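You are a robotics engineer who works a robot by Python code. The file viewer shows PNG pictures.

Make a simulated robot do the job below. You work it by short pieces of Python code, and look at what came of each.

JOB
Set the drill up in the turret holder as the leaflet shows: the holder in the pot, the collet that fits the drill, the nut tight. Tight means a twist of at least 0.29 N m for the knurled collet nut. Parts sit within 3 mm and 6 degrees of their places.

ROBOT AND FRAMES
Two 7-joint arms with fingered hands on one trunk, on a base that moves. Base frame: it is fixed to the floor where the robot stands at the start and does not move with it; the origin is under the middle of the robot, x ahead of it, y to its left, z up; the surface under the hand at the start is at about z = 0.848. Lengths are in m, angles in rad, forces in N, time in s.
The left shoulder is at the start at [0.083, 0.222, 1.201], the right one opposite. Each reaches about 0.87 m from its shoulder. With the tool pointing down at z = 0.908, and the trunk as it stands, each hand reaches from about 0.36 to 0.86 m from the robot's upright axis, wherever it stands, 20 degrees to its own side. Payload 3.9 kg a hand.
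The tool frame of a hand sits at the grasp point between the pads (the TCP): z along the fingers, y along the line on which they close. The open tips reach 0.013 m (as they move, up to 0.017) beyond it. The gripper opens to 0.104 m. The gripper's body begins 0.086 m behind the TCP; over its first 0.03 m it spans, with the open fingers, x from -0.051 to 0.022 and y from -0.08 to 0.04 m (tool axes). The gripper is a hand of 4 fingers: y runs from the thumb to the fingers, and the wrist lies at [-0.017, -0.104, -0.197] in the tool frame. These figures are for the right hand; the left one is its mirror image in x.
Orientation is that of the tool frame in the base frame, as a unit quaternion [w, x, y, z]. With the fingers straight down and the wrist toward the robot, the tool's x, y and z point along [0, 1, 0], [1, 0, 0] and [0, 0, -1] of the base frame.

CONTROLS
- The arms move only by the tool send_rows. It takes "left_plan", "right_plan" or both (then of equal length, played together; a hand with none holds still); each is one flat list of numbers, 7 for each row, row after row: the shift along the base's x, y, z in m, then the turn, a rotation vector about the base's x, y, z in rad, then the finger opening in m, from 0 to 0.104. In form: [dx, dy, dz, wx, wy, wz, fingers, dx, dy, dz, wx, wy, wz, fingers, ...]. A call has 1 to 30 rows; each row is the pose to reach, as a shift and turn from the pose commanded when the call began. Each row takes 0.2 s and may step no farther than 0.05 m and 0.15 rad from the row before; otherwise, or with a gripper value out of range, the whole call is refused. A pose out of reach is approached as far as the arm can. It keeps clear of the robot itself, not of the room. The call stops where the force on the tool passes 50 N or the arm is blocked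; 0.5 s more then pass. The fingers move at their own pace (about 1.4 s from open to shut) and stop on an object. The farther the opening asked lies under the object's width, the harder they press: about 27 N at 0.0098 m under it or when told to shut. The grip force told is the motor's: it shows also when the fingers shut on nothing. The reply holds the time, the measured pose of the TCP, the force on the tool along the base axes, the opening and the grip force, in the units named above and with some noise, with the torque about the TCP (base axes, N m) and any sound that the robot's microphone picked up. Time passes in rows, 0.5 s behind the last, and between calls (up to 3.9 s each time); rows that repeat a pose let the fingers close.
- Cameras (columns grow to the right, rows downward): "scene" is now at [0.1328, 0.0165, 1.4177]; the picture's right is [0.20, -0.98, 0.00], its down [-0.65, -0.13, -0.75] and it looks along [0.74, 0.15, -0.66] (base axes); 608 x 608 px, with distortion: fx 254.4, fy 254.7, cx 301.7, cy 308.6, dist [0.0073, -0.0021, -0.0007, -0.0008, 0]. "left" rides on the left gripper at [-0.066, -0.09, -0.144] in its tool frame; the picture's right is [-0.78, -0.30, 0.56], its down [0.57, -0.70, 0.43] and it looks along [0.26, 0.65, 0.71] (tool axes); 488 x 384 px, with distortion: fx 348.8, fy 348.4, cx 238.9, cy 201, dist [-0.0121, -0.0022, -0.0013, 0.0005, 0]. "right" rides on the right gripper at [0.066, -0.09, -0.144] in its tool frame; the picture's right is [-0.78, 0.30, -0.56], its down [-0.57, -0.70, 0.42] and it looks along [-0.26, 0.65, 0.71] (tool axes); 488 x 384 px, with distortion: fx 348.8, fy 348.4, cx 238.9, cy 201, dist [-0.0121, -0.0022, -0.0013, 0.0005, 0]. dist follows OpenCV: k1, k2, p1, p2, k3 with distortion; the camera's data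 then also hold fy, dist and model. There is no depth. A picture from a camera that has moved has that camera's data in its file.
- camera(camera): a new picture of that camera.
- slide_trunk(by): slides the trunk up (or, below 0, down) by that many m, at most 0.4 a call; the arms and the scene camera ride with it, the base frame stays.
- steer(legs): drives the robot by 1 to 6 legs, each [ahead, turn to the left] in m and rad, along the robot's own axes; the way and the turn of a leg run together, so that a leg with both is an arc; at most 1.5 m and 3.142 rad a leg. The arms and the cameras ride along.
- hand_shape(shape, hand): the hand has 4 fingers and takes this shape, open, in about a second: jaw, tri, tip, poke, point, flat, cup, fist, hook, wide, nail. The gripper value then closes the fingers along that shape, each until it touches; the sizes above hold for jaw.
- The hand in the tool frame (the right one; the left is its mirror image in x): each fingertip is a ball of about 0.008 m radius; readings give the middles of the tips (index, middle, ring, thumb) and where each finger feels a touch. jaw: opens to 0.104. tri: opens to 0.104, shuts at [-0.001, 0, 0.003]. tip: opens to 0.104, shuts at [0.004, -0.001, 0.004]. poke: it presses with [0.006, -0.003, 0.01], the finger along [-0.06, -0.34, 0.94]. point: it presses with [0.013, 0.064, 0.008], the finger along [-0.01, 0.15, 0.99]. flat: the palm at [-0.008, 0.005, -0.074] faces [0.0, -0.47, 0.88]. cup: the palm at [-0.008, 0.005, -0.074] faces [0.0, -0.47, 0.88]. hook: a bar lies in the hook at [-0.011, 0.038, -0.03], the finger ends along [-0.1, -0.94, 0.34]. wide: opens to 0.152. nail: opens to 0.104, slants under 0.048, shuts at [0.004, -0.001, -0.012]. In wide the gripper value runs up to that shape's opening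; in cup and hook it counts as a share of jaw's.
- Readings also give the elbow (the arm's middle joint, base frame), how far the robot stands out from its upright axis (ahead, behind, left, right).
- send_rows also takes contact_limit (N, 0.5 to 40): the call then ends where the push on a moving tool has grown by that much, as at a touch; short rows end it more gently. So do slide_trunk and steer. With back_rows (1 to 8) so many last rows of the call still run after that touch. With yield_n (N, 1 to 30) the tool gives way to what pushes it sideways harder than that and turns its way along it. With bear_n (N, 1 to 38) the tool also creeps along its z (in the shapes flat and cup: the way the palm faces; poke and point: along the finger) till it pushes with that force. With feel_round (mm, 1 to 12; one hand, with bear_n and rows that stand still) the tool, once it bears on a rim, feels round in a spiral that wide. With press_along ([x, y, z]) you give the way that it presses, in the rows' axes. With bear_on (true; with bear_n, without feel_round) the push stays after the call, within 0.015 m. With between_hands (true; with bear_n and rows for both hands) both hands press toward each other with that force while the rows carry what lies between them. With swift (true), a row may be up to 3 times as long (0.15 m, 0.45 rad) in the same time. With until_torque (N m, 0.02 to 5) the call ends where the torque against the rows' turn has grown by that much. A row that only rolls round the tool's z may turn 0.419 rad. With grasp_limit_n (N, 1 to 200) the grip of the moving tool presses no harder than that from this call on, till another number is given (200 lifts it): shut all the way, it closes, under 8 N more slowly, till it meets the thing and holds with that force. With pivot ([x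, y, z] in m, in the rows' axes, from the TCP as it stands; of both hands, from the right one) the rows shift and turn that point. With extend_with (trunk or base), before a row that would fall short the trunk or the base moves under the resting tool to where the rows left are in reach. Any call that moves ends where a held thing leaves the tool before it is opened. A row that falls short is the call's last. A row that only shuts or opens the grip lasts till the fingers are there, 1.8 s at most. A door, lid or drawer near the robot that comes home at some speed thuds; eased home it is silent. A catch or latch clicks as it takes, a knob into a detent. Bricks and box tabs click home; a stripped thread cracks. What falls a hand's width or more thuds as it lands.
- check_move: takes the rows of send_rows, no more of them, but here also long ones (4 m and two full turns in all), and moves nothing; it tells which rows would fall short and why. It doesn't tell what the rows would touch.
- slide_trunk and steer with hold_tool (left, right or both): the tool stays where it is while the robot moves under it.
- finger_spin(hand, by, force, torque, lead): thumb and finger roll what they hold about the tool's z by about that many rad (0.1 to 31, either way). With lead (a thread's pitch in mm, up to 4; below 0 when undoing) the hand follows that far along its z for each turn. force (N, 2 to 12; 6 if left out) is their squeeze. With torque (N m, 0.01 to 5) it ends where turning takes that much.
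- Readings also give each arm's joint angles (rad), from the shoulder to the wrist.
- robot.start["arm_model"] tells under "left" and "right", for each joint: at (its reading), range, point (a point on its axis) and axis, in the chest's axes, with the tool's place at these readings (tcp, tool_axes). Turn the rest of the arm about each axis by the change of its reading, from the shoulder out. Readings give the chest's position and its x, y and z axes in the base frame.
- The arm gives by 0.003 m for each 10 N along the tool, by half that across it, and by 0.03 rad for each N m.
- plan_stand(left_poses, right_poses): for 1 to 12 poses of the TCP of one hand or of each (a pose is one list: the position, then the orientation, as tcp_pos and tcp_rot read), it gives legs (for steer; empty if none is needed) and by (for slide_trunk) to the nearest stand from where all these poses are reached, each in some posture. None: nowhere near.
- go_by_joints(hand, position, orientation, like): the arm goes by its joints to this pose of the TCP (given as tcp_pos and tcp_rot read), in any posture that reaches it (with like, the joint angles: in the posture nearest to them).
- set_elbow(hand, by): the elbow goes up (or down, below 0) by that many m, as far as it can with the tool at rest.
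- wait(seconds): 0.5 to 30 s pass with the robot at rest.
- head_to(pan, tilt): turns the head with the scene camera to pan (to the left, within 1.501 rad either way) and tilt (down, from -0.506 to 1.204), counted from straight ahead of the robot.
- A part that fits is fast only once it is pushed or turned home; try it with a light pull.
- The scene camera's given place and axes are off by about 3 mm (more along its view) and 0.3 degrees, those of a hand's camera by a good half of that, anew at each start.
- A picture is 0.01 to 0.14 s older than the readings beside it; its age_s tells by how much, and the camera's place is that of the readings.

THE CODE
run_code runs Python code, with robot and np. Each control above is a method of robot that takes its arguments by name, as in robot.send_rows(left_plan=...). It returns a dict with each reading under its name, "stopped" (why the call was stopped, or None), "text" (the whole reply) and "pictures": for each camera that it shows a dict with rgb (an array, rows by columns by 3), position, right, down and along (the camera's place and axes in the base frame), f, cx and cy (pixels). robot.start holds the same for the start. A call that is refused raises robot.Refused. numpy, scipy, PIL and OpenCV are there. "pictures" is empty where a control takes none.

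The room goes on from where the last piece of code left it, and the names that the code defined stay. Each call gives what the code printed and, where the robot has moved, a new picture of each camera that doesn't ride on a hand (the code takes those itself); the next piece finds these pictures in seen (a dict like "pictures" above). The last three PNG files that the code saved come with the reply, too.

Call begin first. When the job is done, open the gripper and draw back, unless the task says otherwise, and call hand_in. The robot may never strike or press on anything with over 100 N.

Request:
begin()

```text
The code runs in /workdir/runs/start0.
time_s: 0.0
left_tcp_pos: [0.4991, 0.2878, 1.1951]
left_tcp_rot: [-0.001, 0.707, 0.707, -0.001]
left_wrist_force: [-0.9, 0.3, 1.7]
left_moment: [-0.01, 0.0, 0.02]
left_finger_gap: 0.1039
left_grip_force: 0.0
left_shape: jaw
left_fingertips: [[-0.0119, 0.0592, 0.0035], [0.0108, 0.0601, 0.0043], [0.0344, 0.0604, 0.0001], [0.0003, -0.0604, 0.0009]]
left_joint angles: [0.661, 1.004, 0.089, 2.253, 1.098, -2.007, 0.73]
left_elbow: [0.2412, 0.4478, 1.1079]
right_tcp_pos: [0.5507, -0.252, 1.1875]
right_tcp_rot: [0.0, 0.707, 0.707, -0.001]
right_wrist_force: [0.7, -0.2, -1.2]
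right_moment: [0.0, 0.01, 0.05]
right_finger_gap: 0.1035
right_grip_force: 0.1
right_shape: jaw
right_fingertips: [[0.0118, 0.0593, 0.0034], [-0.0111, 0.0599, 0.0042], [-0.0358, 0.0589, 0.0001], [-0.0002, -0.06, 0.0009]]
right_joint angles: [1.112, 1.492, -0.567, 1.785, -1.702, 1.463, -2.569]
right_elbow: [0.2081, -0.4792, 1.2562]
trunk travel left (down, up): [-0.65, 0.29]
robot x, y, heading: [0.0012, 0.0042, -0.001]
stands out: [0.628, 0.235, 0.529, 0.548]
chest position: [-0.0005, 0.0007, 1.1972]
chest axes: [[1.0, 0.0, -0.0002], [0.0, 1.0, 0.0], [0.0002, 0.0, 1.0]]
head pan, tilt: [0.197, 0.719]
at 0 s; pictures: scene
```

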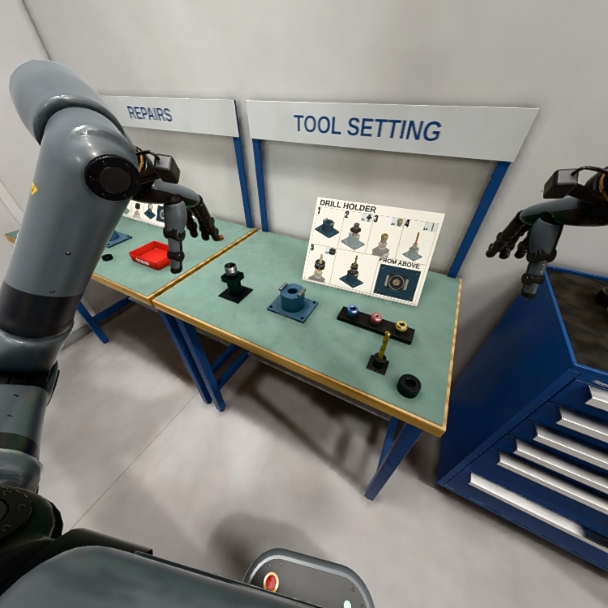

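```python
from PIL import Image
import cv2, json
print(robot.start.keys())
print(robot.start['arm_model'])
def save(p,name,scale=1,crop=None):
    im=Image.fromarray(p['rgb'])
    if crop: im=im.crop(crop)
    im=im.resize((int(im.width*scale),int(im.height*scale)),Image.LANCZOS)
    im.save(name)
r=robot.camera(camera='scene'); s=r['pictures']['scene']
print({k:v for k,v in s.items() if k!='rgb'})
save(s,'a.png',4,(200,180,480,440))
r=robot.camera(camera='left'); save(r['pictures']['left'],'b.png',2)
r=robot.camera(camera='right'); save(r['pictures']['right'],'c.png',2)
print(r['text'])
```

```text
dict_keys(['stopped', 'text', 'time_s', 'left_tcp_pos', 'left_tcp_rot', 'left_wrist_force', 'left_moment', 'left_finger_gap', 'left_grip_force', 'left_shape', 'left_fingertips', 'left_joint angles', 'left_elbow', 'right_tcp_pos', 'right_tcp_rot', 'right_wrist_force', 'right_moment', 'right_finger_gap', 'right_grip_force', 'right_shape', 'right_fingertips', 'right_joint angles', 'right_elbow', 'trunk travel left (down, up)', 'robot x, y, heading', 'stands out', 'chest position', 'chest axes', 'head pan, tilt', 'pictures', 'arm_model'])
{'left': {'at': [0.66235, 1.00391, 0.08831, 2.25392, 1.09711, -2.00783, 0.72955], 'range': [[-1.15192, 2.96706], [-0.40143, 2.56563], [-2.56563, 2.56563], [0.03491, 2.51327], [-2.86234, 2.86234], [-2.00713, 2.00713], [-3.00197, 3.00197]], 'point': [[0.0698, 0.1535, 0.0001], [0.0824, 0.2218, 0.0042], [0.1231, 0.2908, -0.029], [0.2404, 0.448, -0.0872], [0.2965, 0.3982, -0.0027], [0.3955, 0.3043, 0.1945], [0.4286, 0.3043, 0.1505]], 'axis': [[0.0001, -0.9553, -0.2955], [0.7885, -0.1817, 0.5876], [-0.4689, -0.7959, 0.383], [0.4661, -0.5913, -0.6581], [-0.2859, 0.6033, -0.7445], [-0.5325, -0.746, -0.3999], [-0.6008, 0.0003, 0.7994]], 'slides': [False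, False, False, False, False, False, False], 'tcp': [0.4997, 0.2874, -0.0022], 'tool_axes': [[-0.0004, 1.0, -0.0006], [1.0, 0.0004, -0.0013], [-0.0013, -0.0006, -1.0]]}, 'right': {'at': [1.11247, 1.49191, -0.56793, 1.7853, -1.70239, 1.46293, -2.56843], 'range': [[-1.15192, 2.96706], [-0.40143, 2.56563], [-2.56563, 2.56563], [0.03491, 2.51327], [-2.86234, 2.86234], [-2.00713, 2.00713], [-3.00197, 3.00197]], 'point': [[0.0698, -0.1535, 0.0001], [0.0882, -0.2197, 0.011], [0.117, -0.3009, 0.0213], [0.2086, -0.4799, 0.0587], [0.3032, -0.4461, 0.1105], [0.4461, -0.2694, 0.187], [0.4792, -0.2694, 0.1431]], 'axis': [[-0.0001, -0.9553, 0.2955], [-0.4423, -0.265, -0.8568], [0.3317, -0.9359, 0.1183], [-0.4646, -0.0529, 0.8839], [0.7317, 0.5394, 0.4168], [-0.4336, 0.8401, -0.326], [0.6018, 0.0006, -0.7987]], 'slides': [False, False, False, False, False, False, False], 'tcp': [0.5506, -0.2525, -0.0095], 'tool_axes': [[-0.0006, 1.0, 0.0003], [1.0, 0.0006, 0.0], [0.0, 0.0003, -1.0]]}}
{'position': array([0.1328, 0.0165, 1.4177]), 'right': array([ 0.1955, -0.9807,  0.    ]), 'down': array([-0.6465, -0.1289, -0.752 ]), 'along': array([ 0.7374,  0.1471, -0.6592]), 'f': 254.4, 'cx': 301.7, 'cy': 308.6, 'fy': 254.7, 'dist': array([ 0.0073, -0.0021, -0.0007, -0.0008,  0.    ]), 'model': 'radial', 'age_s': 0.055}
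taken
at 0 s; pictures: a.png, b.png, c.png
```

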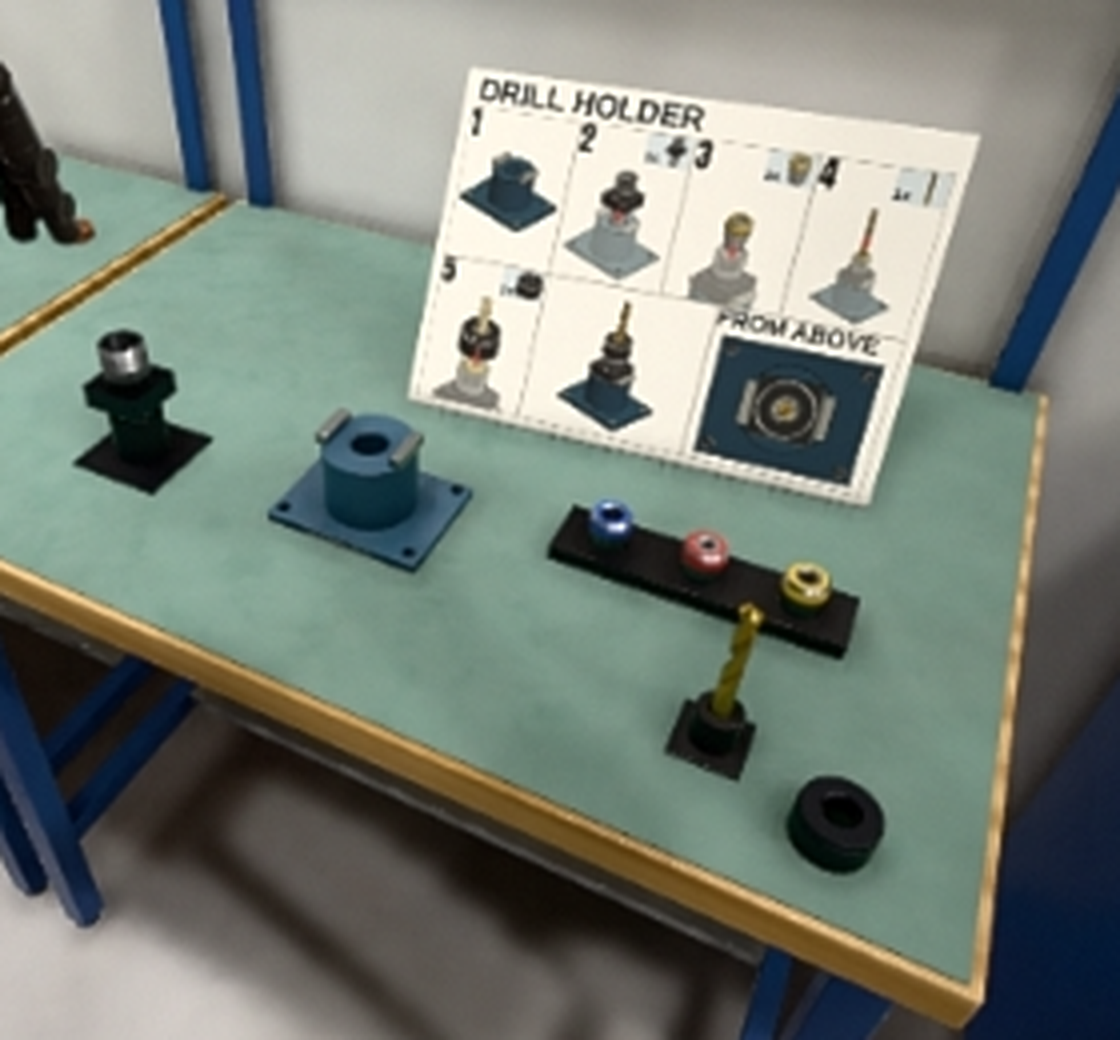

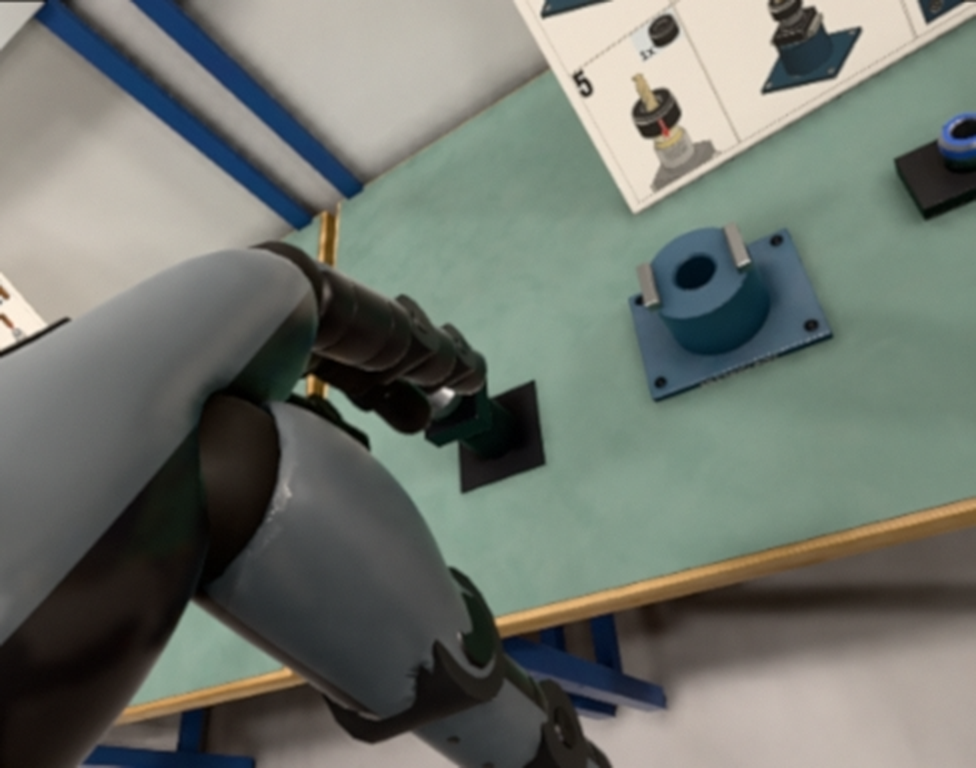

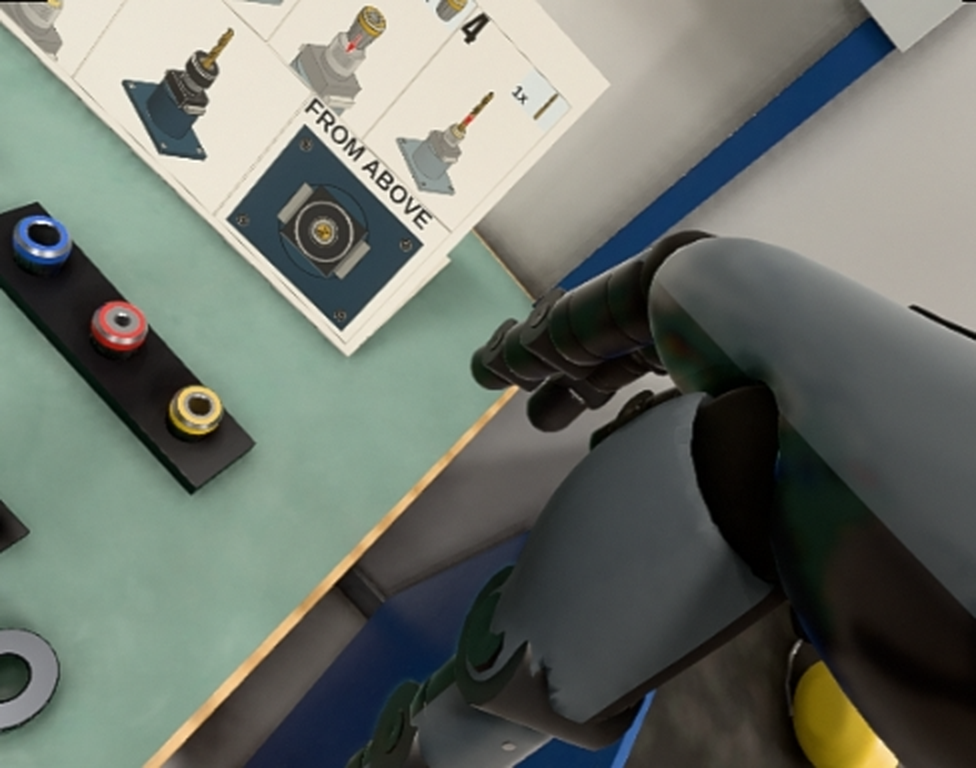

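```python
from scipy.spatial.transform import Rotation as Rot
np.set_printoptions(precision=4,suppress=True,linewidth=160)
def Kd(p):
    return np.array([[p['f'],0,p['cx']],[0,p.get('fy',p['f']),p['cy']],[0,0,1.]]), np.array(p.get('dist',np.zeros(5)),float)
def Rc(p):
    M=np.array([p['right'],p['down'],p['along']],float).T
    U,_,V=np.linalg.svd(M); return U@V
def ray(p,uv):
    K,d=Kd(p)
    n=cv2.undistortPoints(np.array([[uv]],float),K,d)[0,0]
    v=Rc(p)@np.array([n[0],n[1],1.]); return np.array(p['position'],float), v/np.linalg.norm(v)
def onz(p,uv,z):
    o,v=ray(p,uv); return o+v*(z-o[2])/v[2]
def proj(p,P):
    K,d=Kd(p); P=np.atleast_2d(np.array(P,float))
    c=(P-np.array(p['position']))@Rc(p)
    uv,_=cv2.projectPoints(c,np.zeros(3),np.zeros(3),K,d)
    return uv[:,0,:]
def tri(obs):
    A=np.zeros((3,3));b=np.zeros(3)
    for p,uv in obs:
        o,v=ray(p,uv);M=np.eye(3)-np.outer(v,v);A+=M;b+=M@o
    X=np.linalg.solve(A,b)
    return X,[np.round(proj(p,X)[0]-np.array(uv),1) for p,uv in obs]
def cam(n): return robot.camera(camera=n)['pictures'][n]
S0=s; L0=cam('left'); R0=cam('right')
def sc(x,y): return (200+x/4-0.375,180+y/4-0.375)
def h2(x,y): return (x/2-.25,y/2-.25)
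print('pot hole',tri([(S0,sc(367,443)),(L0,h2(695,271))]))
print('blue',tri([(S0,sc(611,513)),(R0,h2(43,235)),(L0,h2(965,129))]))
print('red',tri([(S0,sc(707,545)),(R0,h2(122,320))]))
print('yellow',tri([(S0,sc(808,577)),(R0,h2(198,405))]))
for n,q in dict(potFL=(269,513),potFR=(415,568),potBR=(472,492),hFL=(76,463),hFR=(153,492),hBR=(212,440),dFL=(667,750),dFR=(740,778),dBR=(756,730),nut=(835,835),tabFR=(978,985),tabBR=(1043,397),tabF=(0,562),leafL=(409,399),leafR=(868,504)).items():
    print(n,onz(S0,sc(*q),0.848))
for n,q in dict(potFL=(656,401),potFR=(832,336),hFL=(462,492),hFR=(545,464),hBR=(535,381),leafL=(636,213)).items():
    print(n,onz(L0,h2(*q),0.848))
```

```text
pot hole (array([0.7664, 0.1774, 0.9222]), [array([-0.2,  0.2]), array([ 0. , -0.7])])
blue (array([ 0.7508, -0.0206,  0.8925]), [array([-0.5,  0.8]), array([ 1. , -1.9]), array([ 1.4, -0.7])])
red (array([ 0.7238, -0.0941,  0.8988]), [array([0.1, 0.2]), array([-0.1, -0.5])])
yellow (array([ 0.7009, -0.1644,  0.9009]), [array([0.2, 0.2]), array([-0.2, -0.7])])
potFL [0.7506 0.2607 0.848 ]
potFR [0.709  0.1259 0.848 ]
potBR [0.812  0.0953 0.848 ]
hFL [0.7823 0.4514 0.848 ]
hFR [0.7575 0.368  0.848 ]
hBR [0.8391 0.3429 0.848 ]
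dFL [ 0.57   -0.0738  0.848 ]
dFR [ 0.5569 -0.121   0.848 ]
dBR [ 0.5987 -0.1335  0.848 ]
nut [ 0.5256 -0.1774  0.848 ]
tabFR [ 0.4442 -0.2446  0.848 ]
tabBR [ 1.0637 -0.4307  0.848 ]
tabF [0.6504 0.4553 0.848 ]
leafL [0.9399 0.1767 0.848 ]
leafR [ 0.8625 -0.2413  0.848 ]
potFL [0.7396 0.2594 0.848 ]
potFR [0.6998 0.1272 0.848 ]
hFL [0.777  0.4531 0.848 ]
hFR [0.7503 0.3686 0.848 ]
hBR [0.8348 0.3427 0.848 ]
leafL [0.9328 0.1768 0.848 ]
at 0 s; pictures: none, as the robot has not moved
```

```python
r=robot.head_to(pan=0.9,tilt=1.1)
save(cam('scene'),'a.png',1.5)
r=robot.head_to(pan=-0.9,tilt=0.9)
save(cam('scene'),'b.png',1.5)
r=robot.head_to(pan=0.0,tilt=0.75)
print(r['text'])
```

```text
time_s: 5.3
left_tcp_pos: [0.499, 0.2878, 1.1951]
left_tcp_rot: [-0.001, 0.707, 0.707, -0.001]
left_wrist_force: [-0.3, 0.3, -0.8]
left_moment: [0.02, 0.0, 0.02]
left_finger_gap: 0.1039
left_grip_force: 0.1
left_shape: jaw
left_fingertips: [[-0.0119, 0.0592, 0.0035], [0.0108, 0.0601, 0.0043], [0.0344, 0.0604, 0.0001], [0.0003, -0.0604, 0.0009]]
left_joint angles: [0.661, 1.004, 0.089, 2.253, 1.098, -2.007, 0.73]
left_elbow: [0.2412, 0.4478, 1.1079]
right_tcp_pos: [0.5506, -0.252, 1.1875]
right_tcp_rot: [0.0, 0.707, 0.707, -0.001]
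right_wrist_force: [-0.4, 0.2, -0.7]
right_moment: [-0.03, -0.02, -0.01]
right_finger_gap: 0.1035
right_grip_force: 0.1
right_shape: jaw
right_fingertips: [[0.0118, 0.0593, 0.0034], [-0.0111, 0.0599, 0.0042], [-0.0358, 0.0589, 0.0001], [-0.0002, -0.06, 0.0009]]
right_joint angles: [1.112, 1.492, -0.567, 1.785, -1.702, 1.463, -2.569]
right_elbow: [0.2081, -0.4792, 1.2562]
trunk travel left (down, up): [-0.65, 0.29]
robot x, y, heading: [0.0012, 0.0042, -0.001]
stands out: [0.628, 0.235, 0.529, 0.548]
chest position: [-0.0005, 0.0007, 1.1972]
chest axes: [[1.0, 0.0, -0.0002], [0.0, 1.0, 0.0], [0.0002, 0.0, 1.0]]
head pan, tilt: [0.002, 0.75]
at 5 s; pictures: scene, a.png, b.png
```

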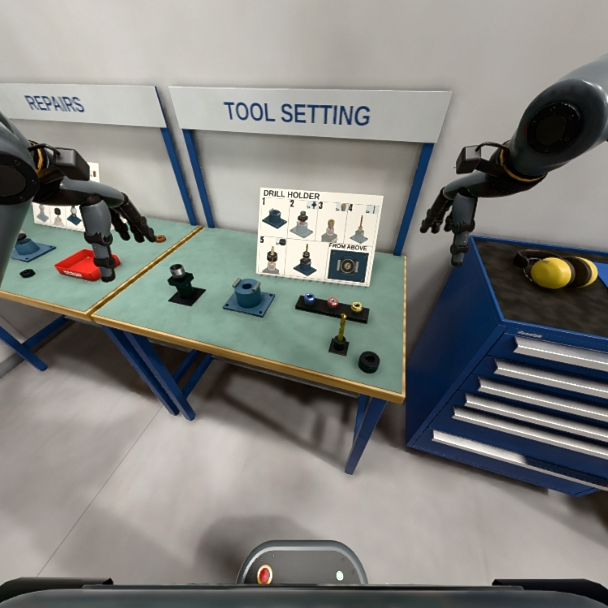

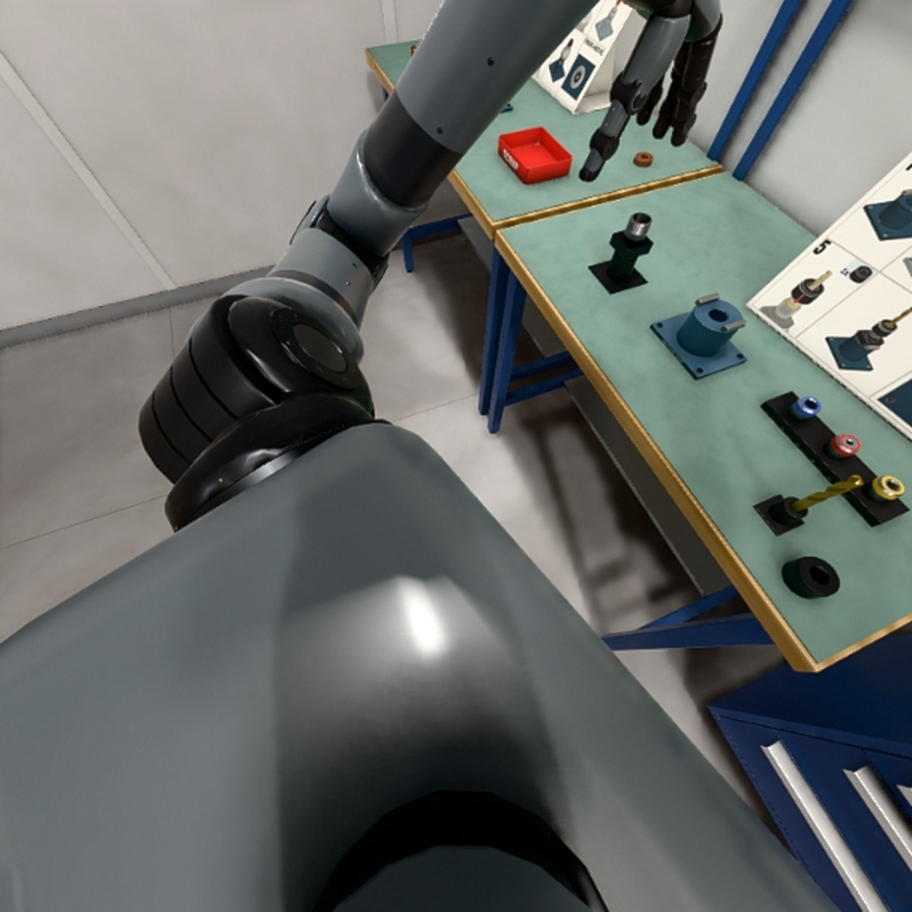

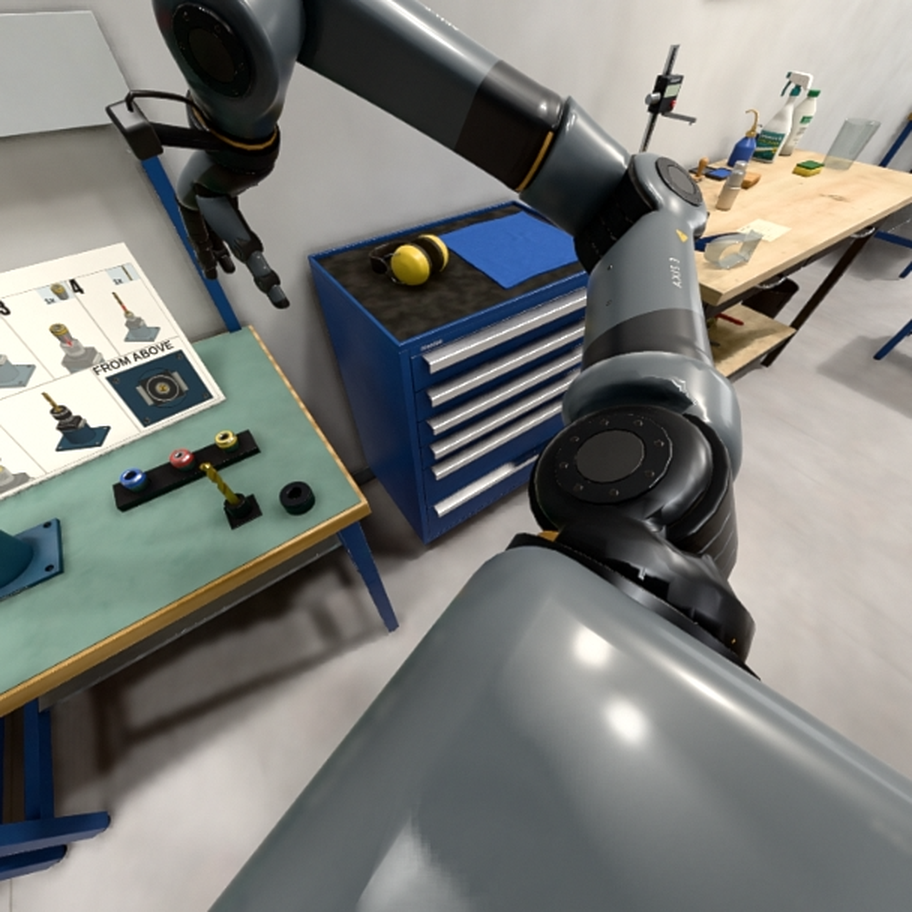

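```python
from scipy.optimize import least_squares
AM=robot.start['arm_model']
def fk(h,q,allp=False):
    m=AM[h]; R=np.eye(3); t=np.zeros(3); pts=[]
    for i in range(7):
        a=np.array(m['axis'][i]);a=a/np.linalg.norm(a);p=np.array(m['point'][i])
        pts.append(R@p+t)
        Ri=Rot.from_rotvec(a*(q[i]-m['at'][i])).as_matrix()
        t=t+R@(p-Ri@p);R=R@Ri
    T=np.array(m['tool_axes']).T
    if allp: return R@np.array(m['tcp'])+t,R@T,pts
    return R@np.array(m['tcp'])+t,R@T
def ik(h,P,Rt,q0,w=0.02,qref=None):
    rg=np.array(AM[h]['range']);mid=rg.mean(1);hw=(rg[:,1]-rg[:,0])/2
    def f(q):
        p,R=fk(h,q)
        return np.r_[(p-P)*10,Rot.from_matrix(R@Rt.T).as_rotvec()*2,w*((q-mid)/hw)**3]
    s=least_squares(f,np.clip(q0,rg[:,0]+1e-3,rg[:,1]-1e-3),bounds=(rg[:,0],rg[:,1]),max_nfev=60)
    e=f(s.x); return s.x,np.linalg.norm(e[:6]),np.min(np.minimum(s.x-rg[:,0],rg[:,1]-s.x))
RD=np.array([[0,1,0],[1,0,0],[0,0,-1.]]).T
def Rz(a): return Rot.from_rotvec([0,0,a]).as_matrix()
import time
t0=time.time()
for chestz in (1.2,1.32,1.42):
  for P in ([0.545,-0.03,0.98],[0.5,-0.1,0.98]):
    out=[]
    for sgn in (1,-1):
        q=np.array(AM['right']['at'])
        for a in np.arange(0,181,30)*sgn:
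            q,e,mg=ik('right',np.array(P)-[0,0,chestz],Rz(np.radians(a))@RD,q)
            out.append((a,round(e,2),round(mg,2)))
    print(chestz,P,[(int(a),float(e),float(m)) for a,e,m in sorted(out)])
print(time.time()-t0)
```

```text
1.2 [0.545, -0.03, 0.98] [(-180, 0.0, 0.18), (-150, 0.0, 0.11), (-120, 0.0, 0.18), (-90, 0.0, 0.33), (-60, 0.0, 0.49), (-30, 0.0, 0.66), (0, 0.0, 0.67), (0, 0.0, 0.67), (30, 0.0, 0.58), (60, 0.34, 0.0), (90, 0.0, 0.04), (120, 0.0, 0.08), (150, 0.0, 0.0), (180, 0.37, 0.0)]
1.2 [0.5, -0.1, 0.98] [(-180, 0.0, 0.29), (-150, 0.0, 0.24), (-120, 0.0, 0.28), (-90, 0.0, 0.38), (-60, 0.0, 0.49), (-30, 0.0, 0.51), (0, 0.0, 0.4), (0, 0.0, 0.4), (30, 0.0, 0.46), (60, 0.4, 0.0), (90, 0.0, 0.0), (120, 0.0, 0.0), (150, 0.18, 0.0), (180, 0.63, 0.0)]
1.32 [0.545, -0.03, 0.98] [(-180, 0.0, 0.24), (-150, 0.0, 0.17), (-120, 0.0, 0.26), (-90, 0.0, 0.4), (-60, 0.0, 0.57), (-30, 0.0, 0.71), (0, 0.0, 0.61), (0, 0.0, 0.61), (30, 0.0, 0.77), (60, 0.0, 0.08), (90, 0.0, 0.06), (120, 0.0, 0.06), (150, 0.04, 0.0), (180, 0.58, 0.0)]
1.32 [0.5, -0.1, 0.98] [(-180, 0.0, 0.39), (-150, 0.0, 0.33), (-120, 0.0, 0.37), (-90, 0.0, 0.46), (-60, 0.0, 0.58), (-30, 0.0, 0.62), (0, 0.0, 0.48), (0, 0.0, 0.48), (30, 0.0, 0.56), (60, 0.0, 0.05), (90, 0.0, 0.01), (120, 0.0, 0.01), (150, 0.22, 0.0), (180, 0.76, 0.0)]
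1.42 [0.545, -0.03, 0.98] [(-180, 0.1, 0.0), (-150, 0.1, 0.0), (-120, 0.0, 0.27), (-90, 0.0, 0.44), (-60, 0.0, 0.62), (-30, 0.0, 0.66), (0, 0.0, 0.44), (0, 0.0, 0.44), (30, 0.0, 0.55), (60, 0.0, 0.16), (90, 0.0, 0.08), (120, 0.0, 0.05), (150, 0.24, 0.0), (180, 0.79, 0.0)]
1.42 [0.5, -0.1, 0.98] [(-180, 0.0, 0.42), (-150, 0.0, 0.37), (-120, 0.0, 0.42), (-90, 0.0, 0.51), (-60, 0.0, 0.62), (-30, 0.0, 0.54), (0, 0.0, 0.26), (0, 0.0, 0.26), (30, 0.0, 0.44), (60, 0.0, 0.21), (90, 0.0, 0.07), (120, 0.0, 0.02), (150, 0.29, 0.0), (180, 0.88, 0.0)]
7.43012547492981
at 5 s; pictures: none, as the robot has not moved
```

```python
def brief(r,hs=('left','right')):
    print('t',r.get('time_s'),'stopped:',r.get('stopped'))
    for h in hs:
        if h+'_tcp_pos' in r:
            print(' ',h,'pos',r[h+'_tcp_pos'],'q',r[h+'_tcp_rot'],'F',r[h+'_wrist_force'],'M',r[h+'_moment'],'gap',r[h+'_finger_gap'],'grip',r[h+'_grip_force'])
r=robot.steer(legs=[[0,0.963],[0.44,0],[0,-1.249]])
print(r['text'])
```

```text
time_s: 13.7
left_tcp_pos: [0.8111, 0.5189, 1.1939]
left_tcp_rot: [0.0, 0.793, 0.61, 0.0]
left_wrist_force: [0.8, 1.3, 0.9]
left_moment: [0.0, 0.02, -0.01]
left_finger_gap: 0.1039
left_grip_force: 0.0
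left_shape: jaw
left_fingertips: [[-0.0119, 0.0592, 0.0035], [0.0108, 0.0601, 0.0043], [0.0344, 0.0604, 0.0001], [0.0003, -0.0604, 0.0009]]
left_joint angles: [0.663, 1.004, 0.087, 2.255, 1.098, -2.007, 0.731]
left_elbow: [0.6003, 0.7423, 1.1097]
right_tcp_pos: [0.7215, -0.0142, 1.1867]
right_tcp_rot: [0.0, 0.793, 0.609, 0.001]
right_wrist_force: [0.2, -0.2, -0.4]
right_moment: [0.02, -0.01, -0.03]
right_finger_gap: 0.1035
right_grip_force: 0.0
right_shape: jaw
right_fingertips: [[0.0118, 0.0593, 0.0034], [-0.0111, 0.0599, 0.0042], [-0.0353, 0.0607, -0.0002], [-0.0002, -0.06, 0.0009]]
right_joint angles: [1.11, 1.492, -0.567, 1.787, -1.702, 1.461, -2.569]
right_elbow: [0.3317, -0.1482, 1.2574]
trunk travel left (down, up): [-0.65, 0.29]
robot x, y, heading: [0.2555, 0.369, -0.262]
stands out: [0.628, 0.244, 0.529, 0.548]
chest position: [0.2536, 0.3715, 1.198]
chest axes: [[0.9663, -0.2572, -0.0003], [0.2572, 0.9663, -0.0003], [0.0003, 0.0002, 1.0]]
head pan, tilt: [0.002, 0.75]
at 14 s; pictures: scene
```

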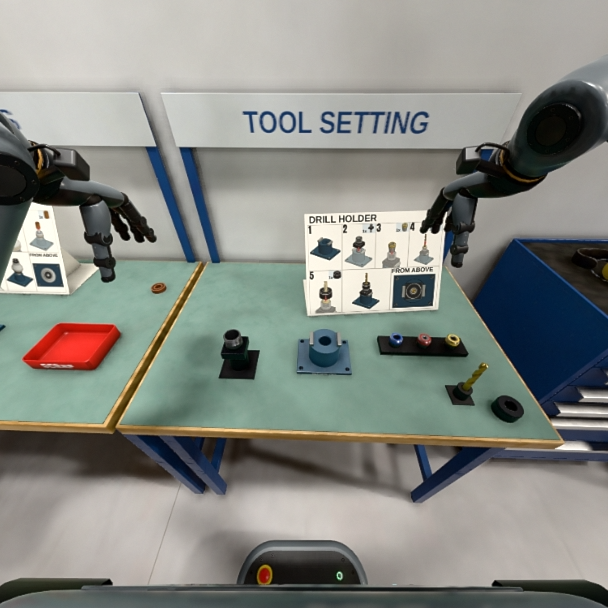

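```python
TH=-0.286
RT=Rz(TH)   # table frame -> base
def T(u,v,z): return RT@np.array([u,v,z],float)
def Ti(P): return RT.T@np.array(P,float)
def q2R(q): return Rot.from_quat([q[1],q[2],q[3],q[0]]).as_matrix()
def R2q(R):
    q=Rot.from_matrix(R).as_quat(); return [float(q[3]),float(q[0]),float(q[1]),float(q[2])]
def DOWN(yaw_deg=0,pitch_deg=0,roll_deg=0):
    # yaw about z from table-ahead; pitch>0: fingers swing forward
    return RT@Rz(np.radians(yaw_deg))@Rot.from_rotvec([0,-np.radians(pitch_deg),0]).as_matrix()@Rot.from_rotvec([np.radians(roll_deg),0,0]).as_matrix()@RD
ST={'r':r}
GAP={'left':0.104,'right':0.104}
def upd(r):
    if 'left_tcp_pos' in r: ST['r']=r
    return r
def pose(h):
    r=ST['r']; return np.array(r[h+'_tcp_pos'],float),q2R(r[h+'_tcp_rot'])
def rows(h,P=None,R=None,gap=None,step=0.03,astep=0.1,hold=0):
    p0,R0=pose(h)
    d=np.zeros(3) if P is None else np.array(P)-p0
    w=np.zeros(3) if R is None else Rot.from_matrix(R@R0.T).as_rotvec()
    g=GAP[h] if gap is None else gap
    n=int(max(1,np.ceil(np.linalg.norm(d)/step),np.ceil(np.linalg.norm(w)/astep)))
    pl=[list(np.r_[d*i/n,w*i/n,g]) for i in range(1,n+1)]
    pl+= [pl[-1]]*hold
    return pl
def flat(pl): return [float(x) for row in pl for x in row]
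def send(h,pl,**kw):
    r=upd(robot.send_rows(**{h+'_plan':flat(pl)},**kw)); GAP[h]=float(pl[-1][6]); return r
def move(h,P=None,R=None,gap=None,step=0.03,astep=0.1,hold=0,quiet=False,**kw):
    for it in range(6):
        pl=rows(h,P,R,gap,step,astep,hold)
        r=send(h,pl[:30],**kw)
        if r['stopped'] or len(pl)<=30: break
    if not quiet: show(h)
    return r
def show(h):
    r=ST['r'];p,R=pose(h)
    e=Rot.from_matrix(RT.T@R@RD.T).as_euler('ZYX',degrees=True)
    print(f"t={r['time_s']} {h} uvz={Ti(p)} yaw,pitch,roll={np.round([e[0],-e[1],e[2]],1)} F={Ti(r[h+'_wrist_force']).round(1)} M={Ti(r[h+'_moment']).round(2)} gap={r[h+'_finger_gap']} grip={r[h+'_grip_force']} stop={r['stopped']}")
def chk(h,P=None,R=None):
    pl=rows(h,P,R,None,0.05,0.15)
    if len(pl)>30: pl=[pl[i] for i in np.linspace(0,len(pl)-1,30).astype(int)]
    print(robot.check_move(**{h+'_plan':flat(pl)})['text'])
S1=seen['scene']
r=upd(robot.slide_trunk(by=0.10)); show('left'); show('right')
chk('right',T(0.66,0.16,1.10),DOWN(25,20))
```

```text
t=15.5 left uvz=[0.6316 0.7289 1.2948] yaw,pitch,roll=[ 1.6 -0.   0. ] F=[-0.5 -0.2  0.3] M=[-0.05  0.03  0.  ] gap=0.1039 grip=0.0 stop=None
t=15.5 right uvz=[0.6964 0.19   1.2856] yaw,pitch,roll=[ 1.6 -0.1  0.1] F=[-0.5  0.4  0. ] M=[0.02 0.02 0.01] gap=0.1035 grip=0.0 stop=None
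right hand would fall short: row 4 (row 4: joint 7 at its end (1 is at the shoulder); short by 0.035 m and 0.105 rad; another posture of the arm reaches the last pose; with extend_with the robot looks for a place from which the rows are in reach)
right fingertips at the last pose, as now bent (base frame): [[0.731, -0.013, 1.119], [0.736, -0.036, 1.118], [0.738, -0.06, 1.122], [0.622, -0.042, 1.08]]
at 16 s; pictures: scene
```

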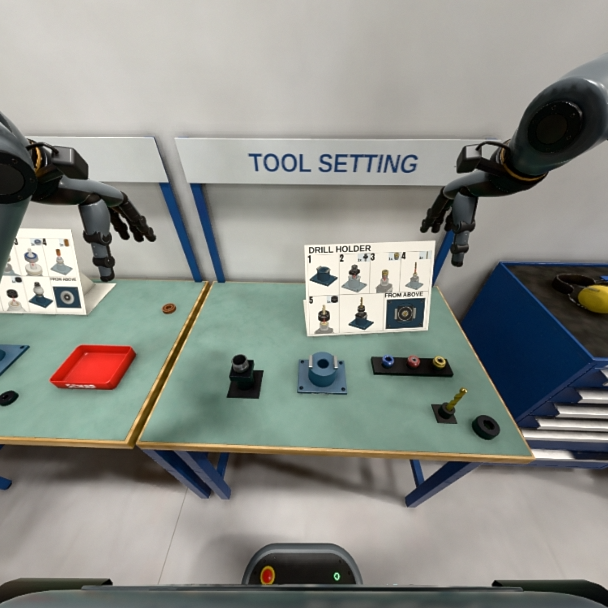

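```python
def chest():
    r=ST['r']; return np.array(r['chest position']),np.array(r['chest axes']).T
def ikb(h,P,R,q0,w=0.02):
    c,C=chest(); return ik(h,C.T@(np.array(P)-c),C.T@R,q0,w)
c,C=chest(); qn=np.array(ST['r']['right_joint angles'])
p,R=fk('right',qn); print(C@p+c,pose('right')[0])
qf=qn.copy(); qf[4]+=np.pi; qf[5]*=-1; qf[6]+=np.pi
for name,P in (('pot',T(0.685,0.386,0.99)),('nut',T(0.554,-0.02,0.87))):
  for sgn in (1,-1):
    q=qf.copy()
    for a in np.arange(0,181,30)*sgn:
        q,e,mg=ikb('right',P,DOWN(a),q)
        print(name,a,q.round(2),round(e,2),round(mg,2))
```

```text
[ 0.7206 -0.0139  1.2867] [ 0.7217 -0.0142  1.2856]
pot 0 [ 0.99  0.89 -1.33  2.08  0.5  -1.35  1.55] 0.0 0.44
pot 30 [ 0.78  0.93 -1.09  2.07  0.63 -1.07  0.86] 0.0 0.44
pot 60 [ 0.8   0.95 -0.99  1.99  1.12 -0.92  0.1 ] 0.0 0.53
pot 90 [ 0.9   0.88 -0.95  1.78  1.61 -1.08 -0.66] 0.0 0.74
pot 120 [ 1.08  0.76 -1.03  1.5   1.9  -1.35 -1.25] 0.0 0.66
pot 150 [ 1.29  0.61 -1.24  1.24  2.07 -1.59 -1.76] 0.0 0.42
pot 180 [ 1.45  0.46 -1.46  1.07  2.11 -1.76 -2.23] 0.0 0.24
pot 0 [ 0.99  0.89 -1.33  2.08  0.5  -1.35  1.55] 0.0 0.44
pot -30 [ 1.36  0.78 -1.64  2.    0.79 -1.55  2.19] 0.0 0.45
pot -60 [ 1.67  0.6  -1.85  1.83  1.29 -1.57  2.68] 0.0 0.32
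pot -90 [ 1.87  0.38 -2.03  1.56  1.84 -1.5   2.95] 0.0 0.05
pot -120 [ 2.02  0.09 -2.37  1.19  2.55 -1.45  3.  ] 0.0 0.0
pot -150 [ 1.53 -0.18 -2.57  0.11  2.81 -2.01  3.  ] 0.4 0.0
pot -180 [ 1.47 -0.06 -2.41  0.03  2.86 -2.01  3.  ] 1.13 0.0
nut 0 [-0.45  1.68 -0.52  1.9  -0.16 -0.19  1.75] 0.0 0.62
nut 30 [-0.01  1.76 -1.    1.81  0.25  0.21  1.01] 0.0 0.7
nut 60 [ 0.12  1.62 -0.99  1.47 -0.37  0.73  1.16] 0.0 0.95
nut 90 [ 0.38  1.49 -1.12  1.23 -0.63  1.13  0.92] 0.0 0.88
nut 120 [ 0.67  1.39 -1.38  1.09 -0.8   1.39  0.6 ] 0.0 0.62
nut 150 [ 0.86  1.32 -1.56  1.06 -1.01  1.51  0.27] 0.0 0.49
nut 180 [ 0.99  1.3  -1.65  1.16 -1.27  1.54 -0.01] 0.0 0.47
nut 0 [-0.45  1.68 -0.52  1.9  -0.16 -0.19  1.75] 0.0 0.62
nut -30 [-0.32  1.63 -0.63  2.06  0.09 -0.71  1.93] 0.0 0.45
nut -60 [-0.31  1.22 -0.42  2.07  0.21 -1.29  1.89] 0.0 0.44
nut -90 [-0.08  1.15 -0.53  2.    0.39 -1.67  2.27] 0.0 0.34
nut -120 [ 0.27  1.26 -0.82  1.9   0.87 -1.79  2.81] 0.0 0.19
nut -150 [ 0.2   1.01 -0.49  1.68  0.93 -2.01  3.  ] 0.13 0.0
nut -180 [ 0.25  0.86 -0.27  1.33  1.   -2.01  3.  ] 0.71 0.0
at 16 s; pictures: none, as the robot has not moved
```

```python
P=T(0.64,0.15,1.24);R=DOWN(10,10)
q,e,mg=ikb('right',P,R,[0.5,1.2,-0.9,2.0,0.5,-1.2,1.2]); print(q,e,mg)
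r=upd(robot.go_by_joints(hand='right',position=list(map(float,P)),orientation=R2q(R),like=list(map(float,q))))
show('right'); print(r['right_joint angles'],r['right_elbow'])
p=cam('right'); save(p,'a.png',2)
```

```text
[-0.3004  1.6432  0.5938  2.4138  1.3198 -1.0729  0.764 ] 0.00032541305039912534 0.09950796717965504
t=19.9 right uvz=[0.6391 0.1528 1.2392] yaw,pitch,roll=[10.  10.2 -0.3] F=[-0.2 -0.1 -1.4] M=[-0.    0.01  0.03] gap=0.1039 grip=0.0 stop=None
[-0.271, 1.639, 0.578, 2.416, 1.319, -1.089, 0.764] [0.1946, -0.1445, 1.3207]
at 20 s; pictures: scene, a.png
```

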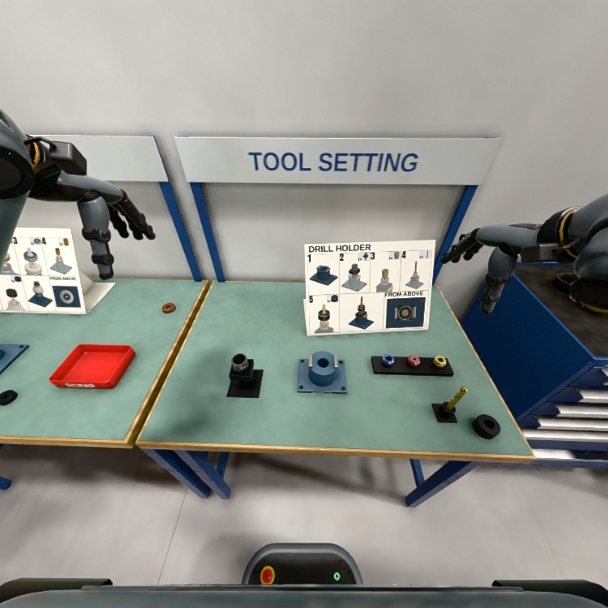

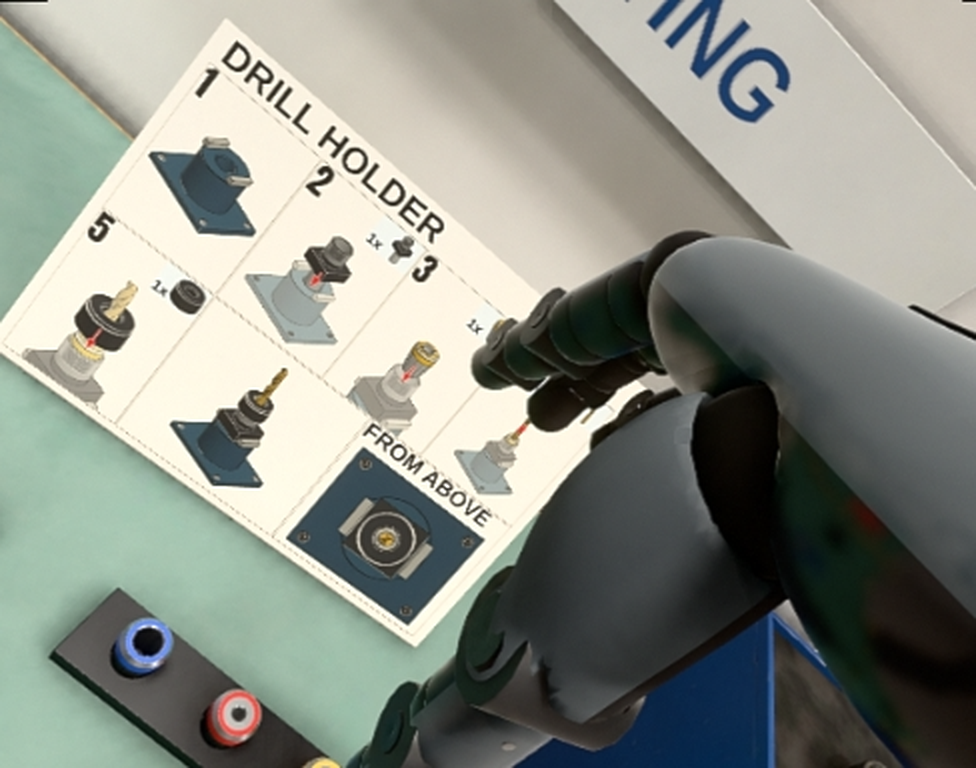

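```python
A=p
def upright(p,center,size=900,half=0.1):
    # re-render picture as from a level virtual camera looking at 'center'; half = half width in m at that distance
    o=np.array(p['position']);z=np.array(center)-o;D=np.linalg.norm(z);z/=D
    x=np.cross(z,[0,0,1.]);x/=np.linalg.norm(x);y=np.cross(z,x)
    g=(np.arange(size)-(size-1)/2)/(size/2)*half
    X,Y=np.meshgrid(g,g);Pw=np.array(center)+X[...,None]*x+Y[...,None]*y
    uv=projf(p,Pw.reshape(-1,3)).reshape(size,size,2).astype(np.float32)
    return cv2.remap(p['rgb'],uv[...,0],uv[...,1],cv2.INTER_CUBIC)
def projf(p,P):
    K,d=Kd(p);c=(np.atleast_2d(P)-np.array(p['position']))@Rc(p)
    x=c[:,0]/c[:,2];y=c[:,1]/c[:,2];r2=x*x+y*y;k=1+d[0]*r2+d[1]*r2*r2+d[4]*r2**3
    xd=x*k+2*d[2]*x*y+d[3]*(r2+2*x*x);yd=y*k+d[2]*(r2+2*y*y)+2*d[3]*x*y
    return np.c_[K[0,0]*xd+K[0,2],K[1,1]*yd+K[1,2]]
def svi(a,n): Image.fromarray(a).save(n)
move('right',T(0.76,0.24,1.10),DOWN(5,12))
B=cam('right'); svi(upright(B,T(0.91,0.32,0.98),1000,0.16),'a.png')
move('right',T(0.76,0.10,1.10),DOWN(5,12))
Cc=cam('right'); svi(upright(Cc,T(0.91,0.16,0.98),1000,0.16),'b.png')
```

```text
t=21.8 right uvz=[0.7631 0.2381 1.0992] yaw,pitch,roll=[ 5.1 11.6  0.3] F=[-0.7 -0.7  0.3] M=[-0.03  0.01  0.01] gap=0.1039 grip=0.1 stop=None
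t=23.4 right uvz=[0.7586 0.1001 1.101 ] yaw,pitch,roll=[ 4.9 12.3 -0.1] F=[ 0.3  0.3 -0.2] M=[ 0.01  0.   -0.01] gap=0.1039 grip=0.1 stop=None
at 23 s; pictures: scene, a.png, b.png
```

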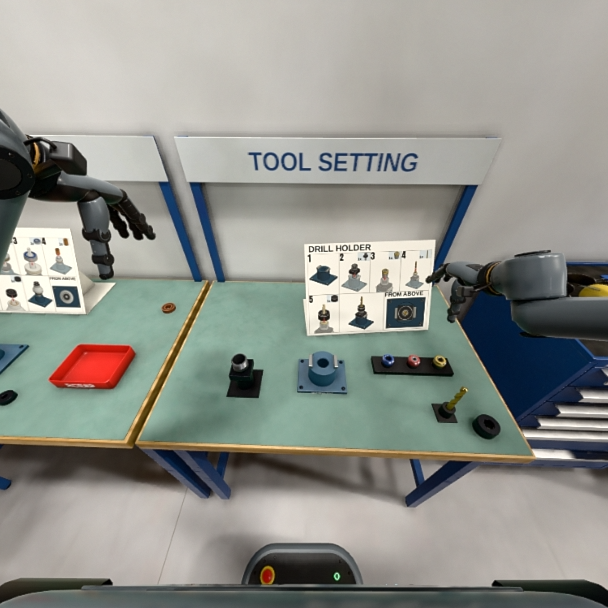

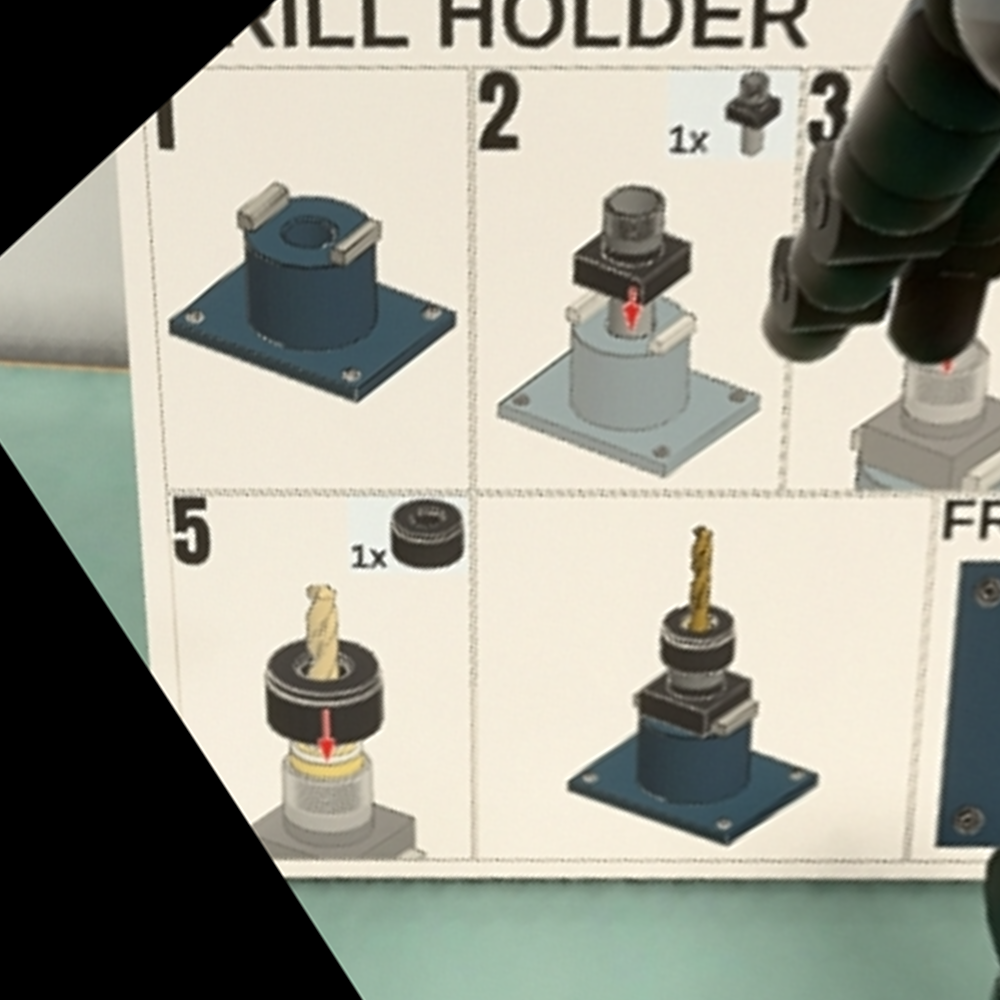

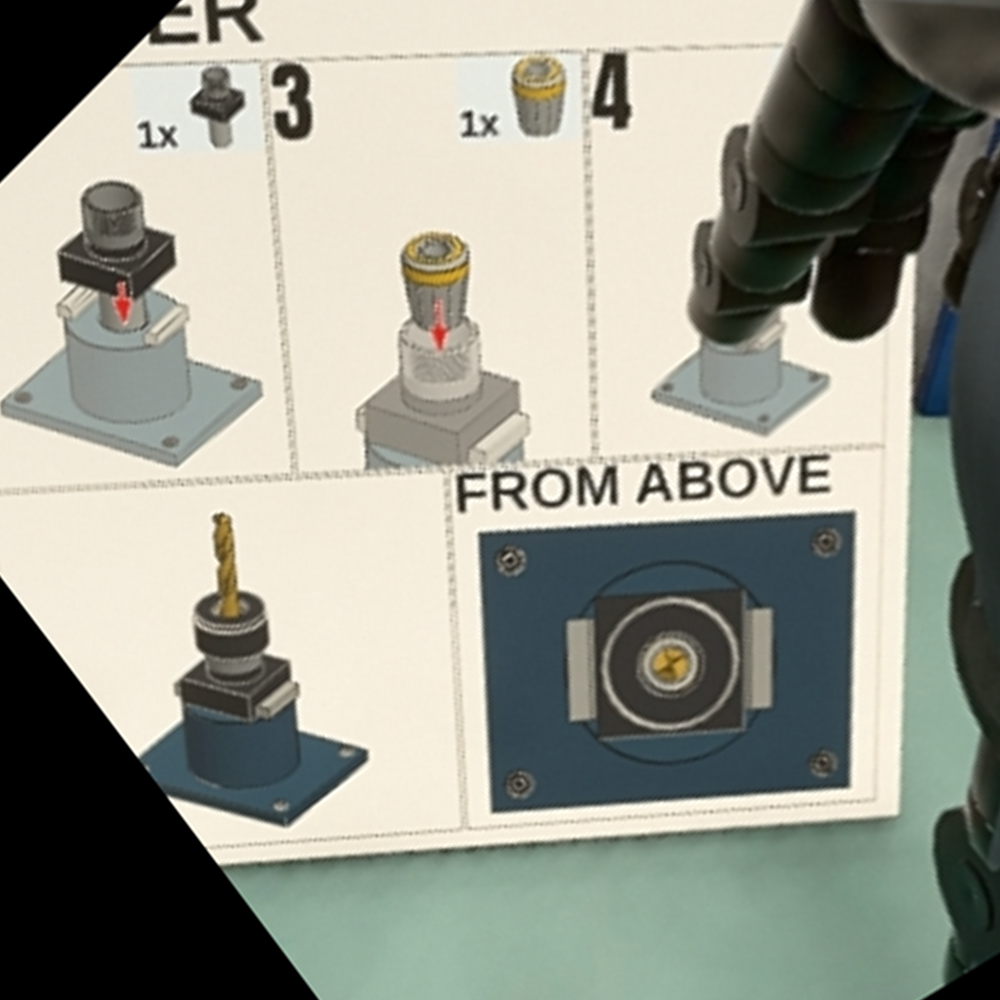

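```python
V={}
def snap(name,c='right'):
    V[name]=cam(c); return V[name]
def ortho(p,uc,vc,z,half=0.05,size=500):
    # top view on plane z, up = +u, left = +v
    g=(np.arange(size)-(size-1)/2)/(size/2)*half
    X,Y=np.meshgrid(g,g);Pw=np.stack([uc-Y,vc-X,np.full_like(X,z)],-1).reshape(-1,3)@RT.T
    uv=projf(p,Pw).reshape(size,size,2).astype(np.float32)
    return cv2.remap(p['rgb'],uv[...,0],uv[...,1],cv2.INTER_CUBIC)
def gam(a,g=0.6): return (255*(a/255.)**g).astype(np.uint8)
move('right',T(0.69,0.06,1.02),DOWN(0,-12),hold=1)
snap('c1'); save(V['c1'],'a.png',2)
move('right',T(0.58,0.0,1.04),DOWN(0,-12),hold=1)
snap('c2'); save(V['c2'],'b.png',2)
move('right',T(0.50,-0.04,1.02),DOWN(20,-5),hold=1)
snap('c3'); save(V['c3'],'c.png',2)
```

```text
t=25.0 right uvz=[0.6914 0.0589 1.0194] yaw,pitch,roll=[  0.2 -12.    0.3] F=[-1.2 -0.1 -0.9] M=[0.04 0.02 0.02] gap=0.1039 grip=0.0 stop=None
t=26.8 right uvz=[ 0.5768 -0.0012  1.0422] yaw,pitch,roll=[ -0.1 -12.1  -0. ] F=[-0.6  0.2 -0.4] M=[0.02 0.01 0.02] gap=0.1039 grip=0.0 stop=None
t=28.3 right uvz=[ 0.5023 -0.0392  1.02  ] yaw,pitch,roll=[19.7 -4.9 -0.2] F=[ 0.3 -0.2  0.3] M=[-0.01  0.02  0.  ] gap=0.1039 grip=0.0 stop=None
at 28 s; pictures: scene, a.png, b.png, c.png
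```

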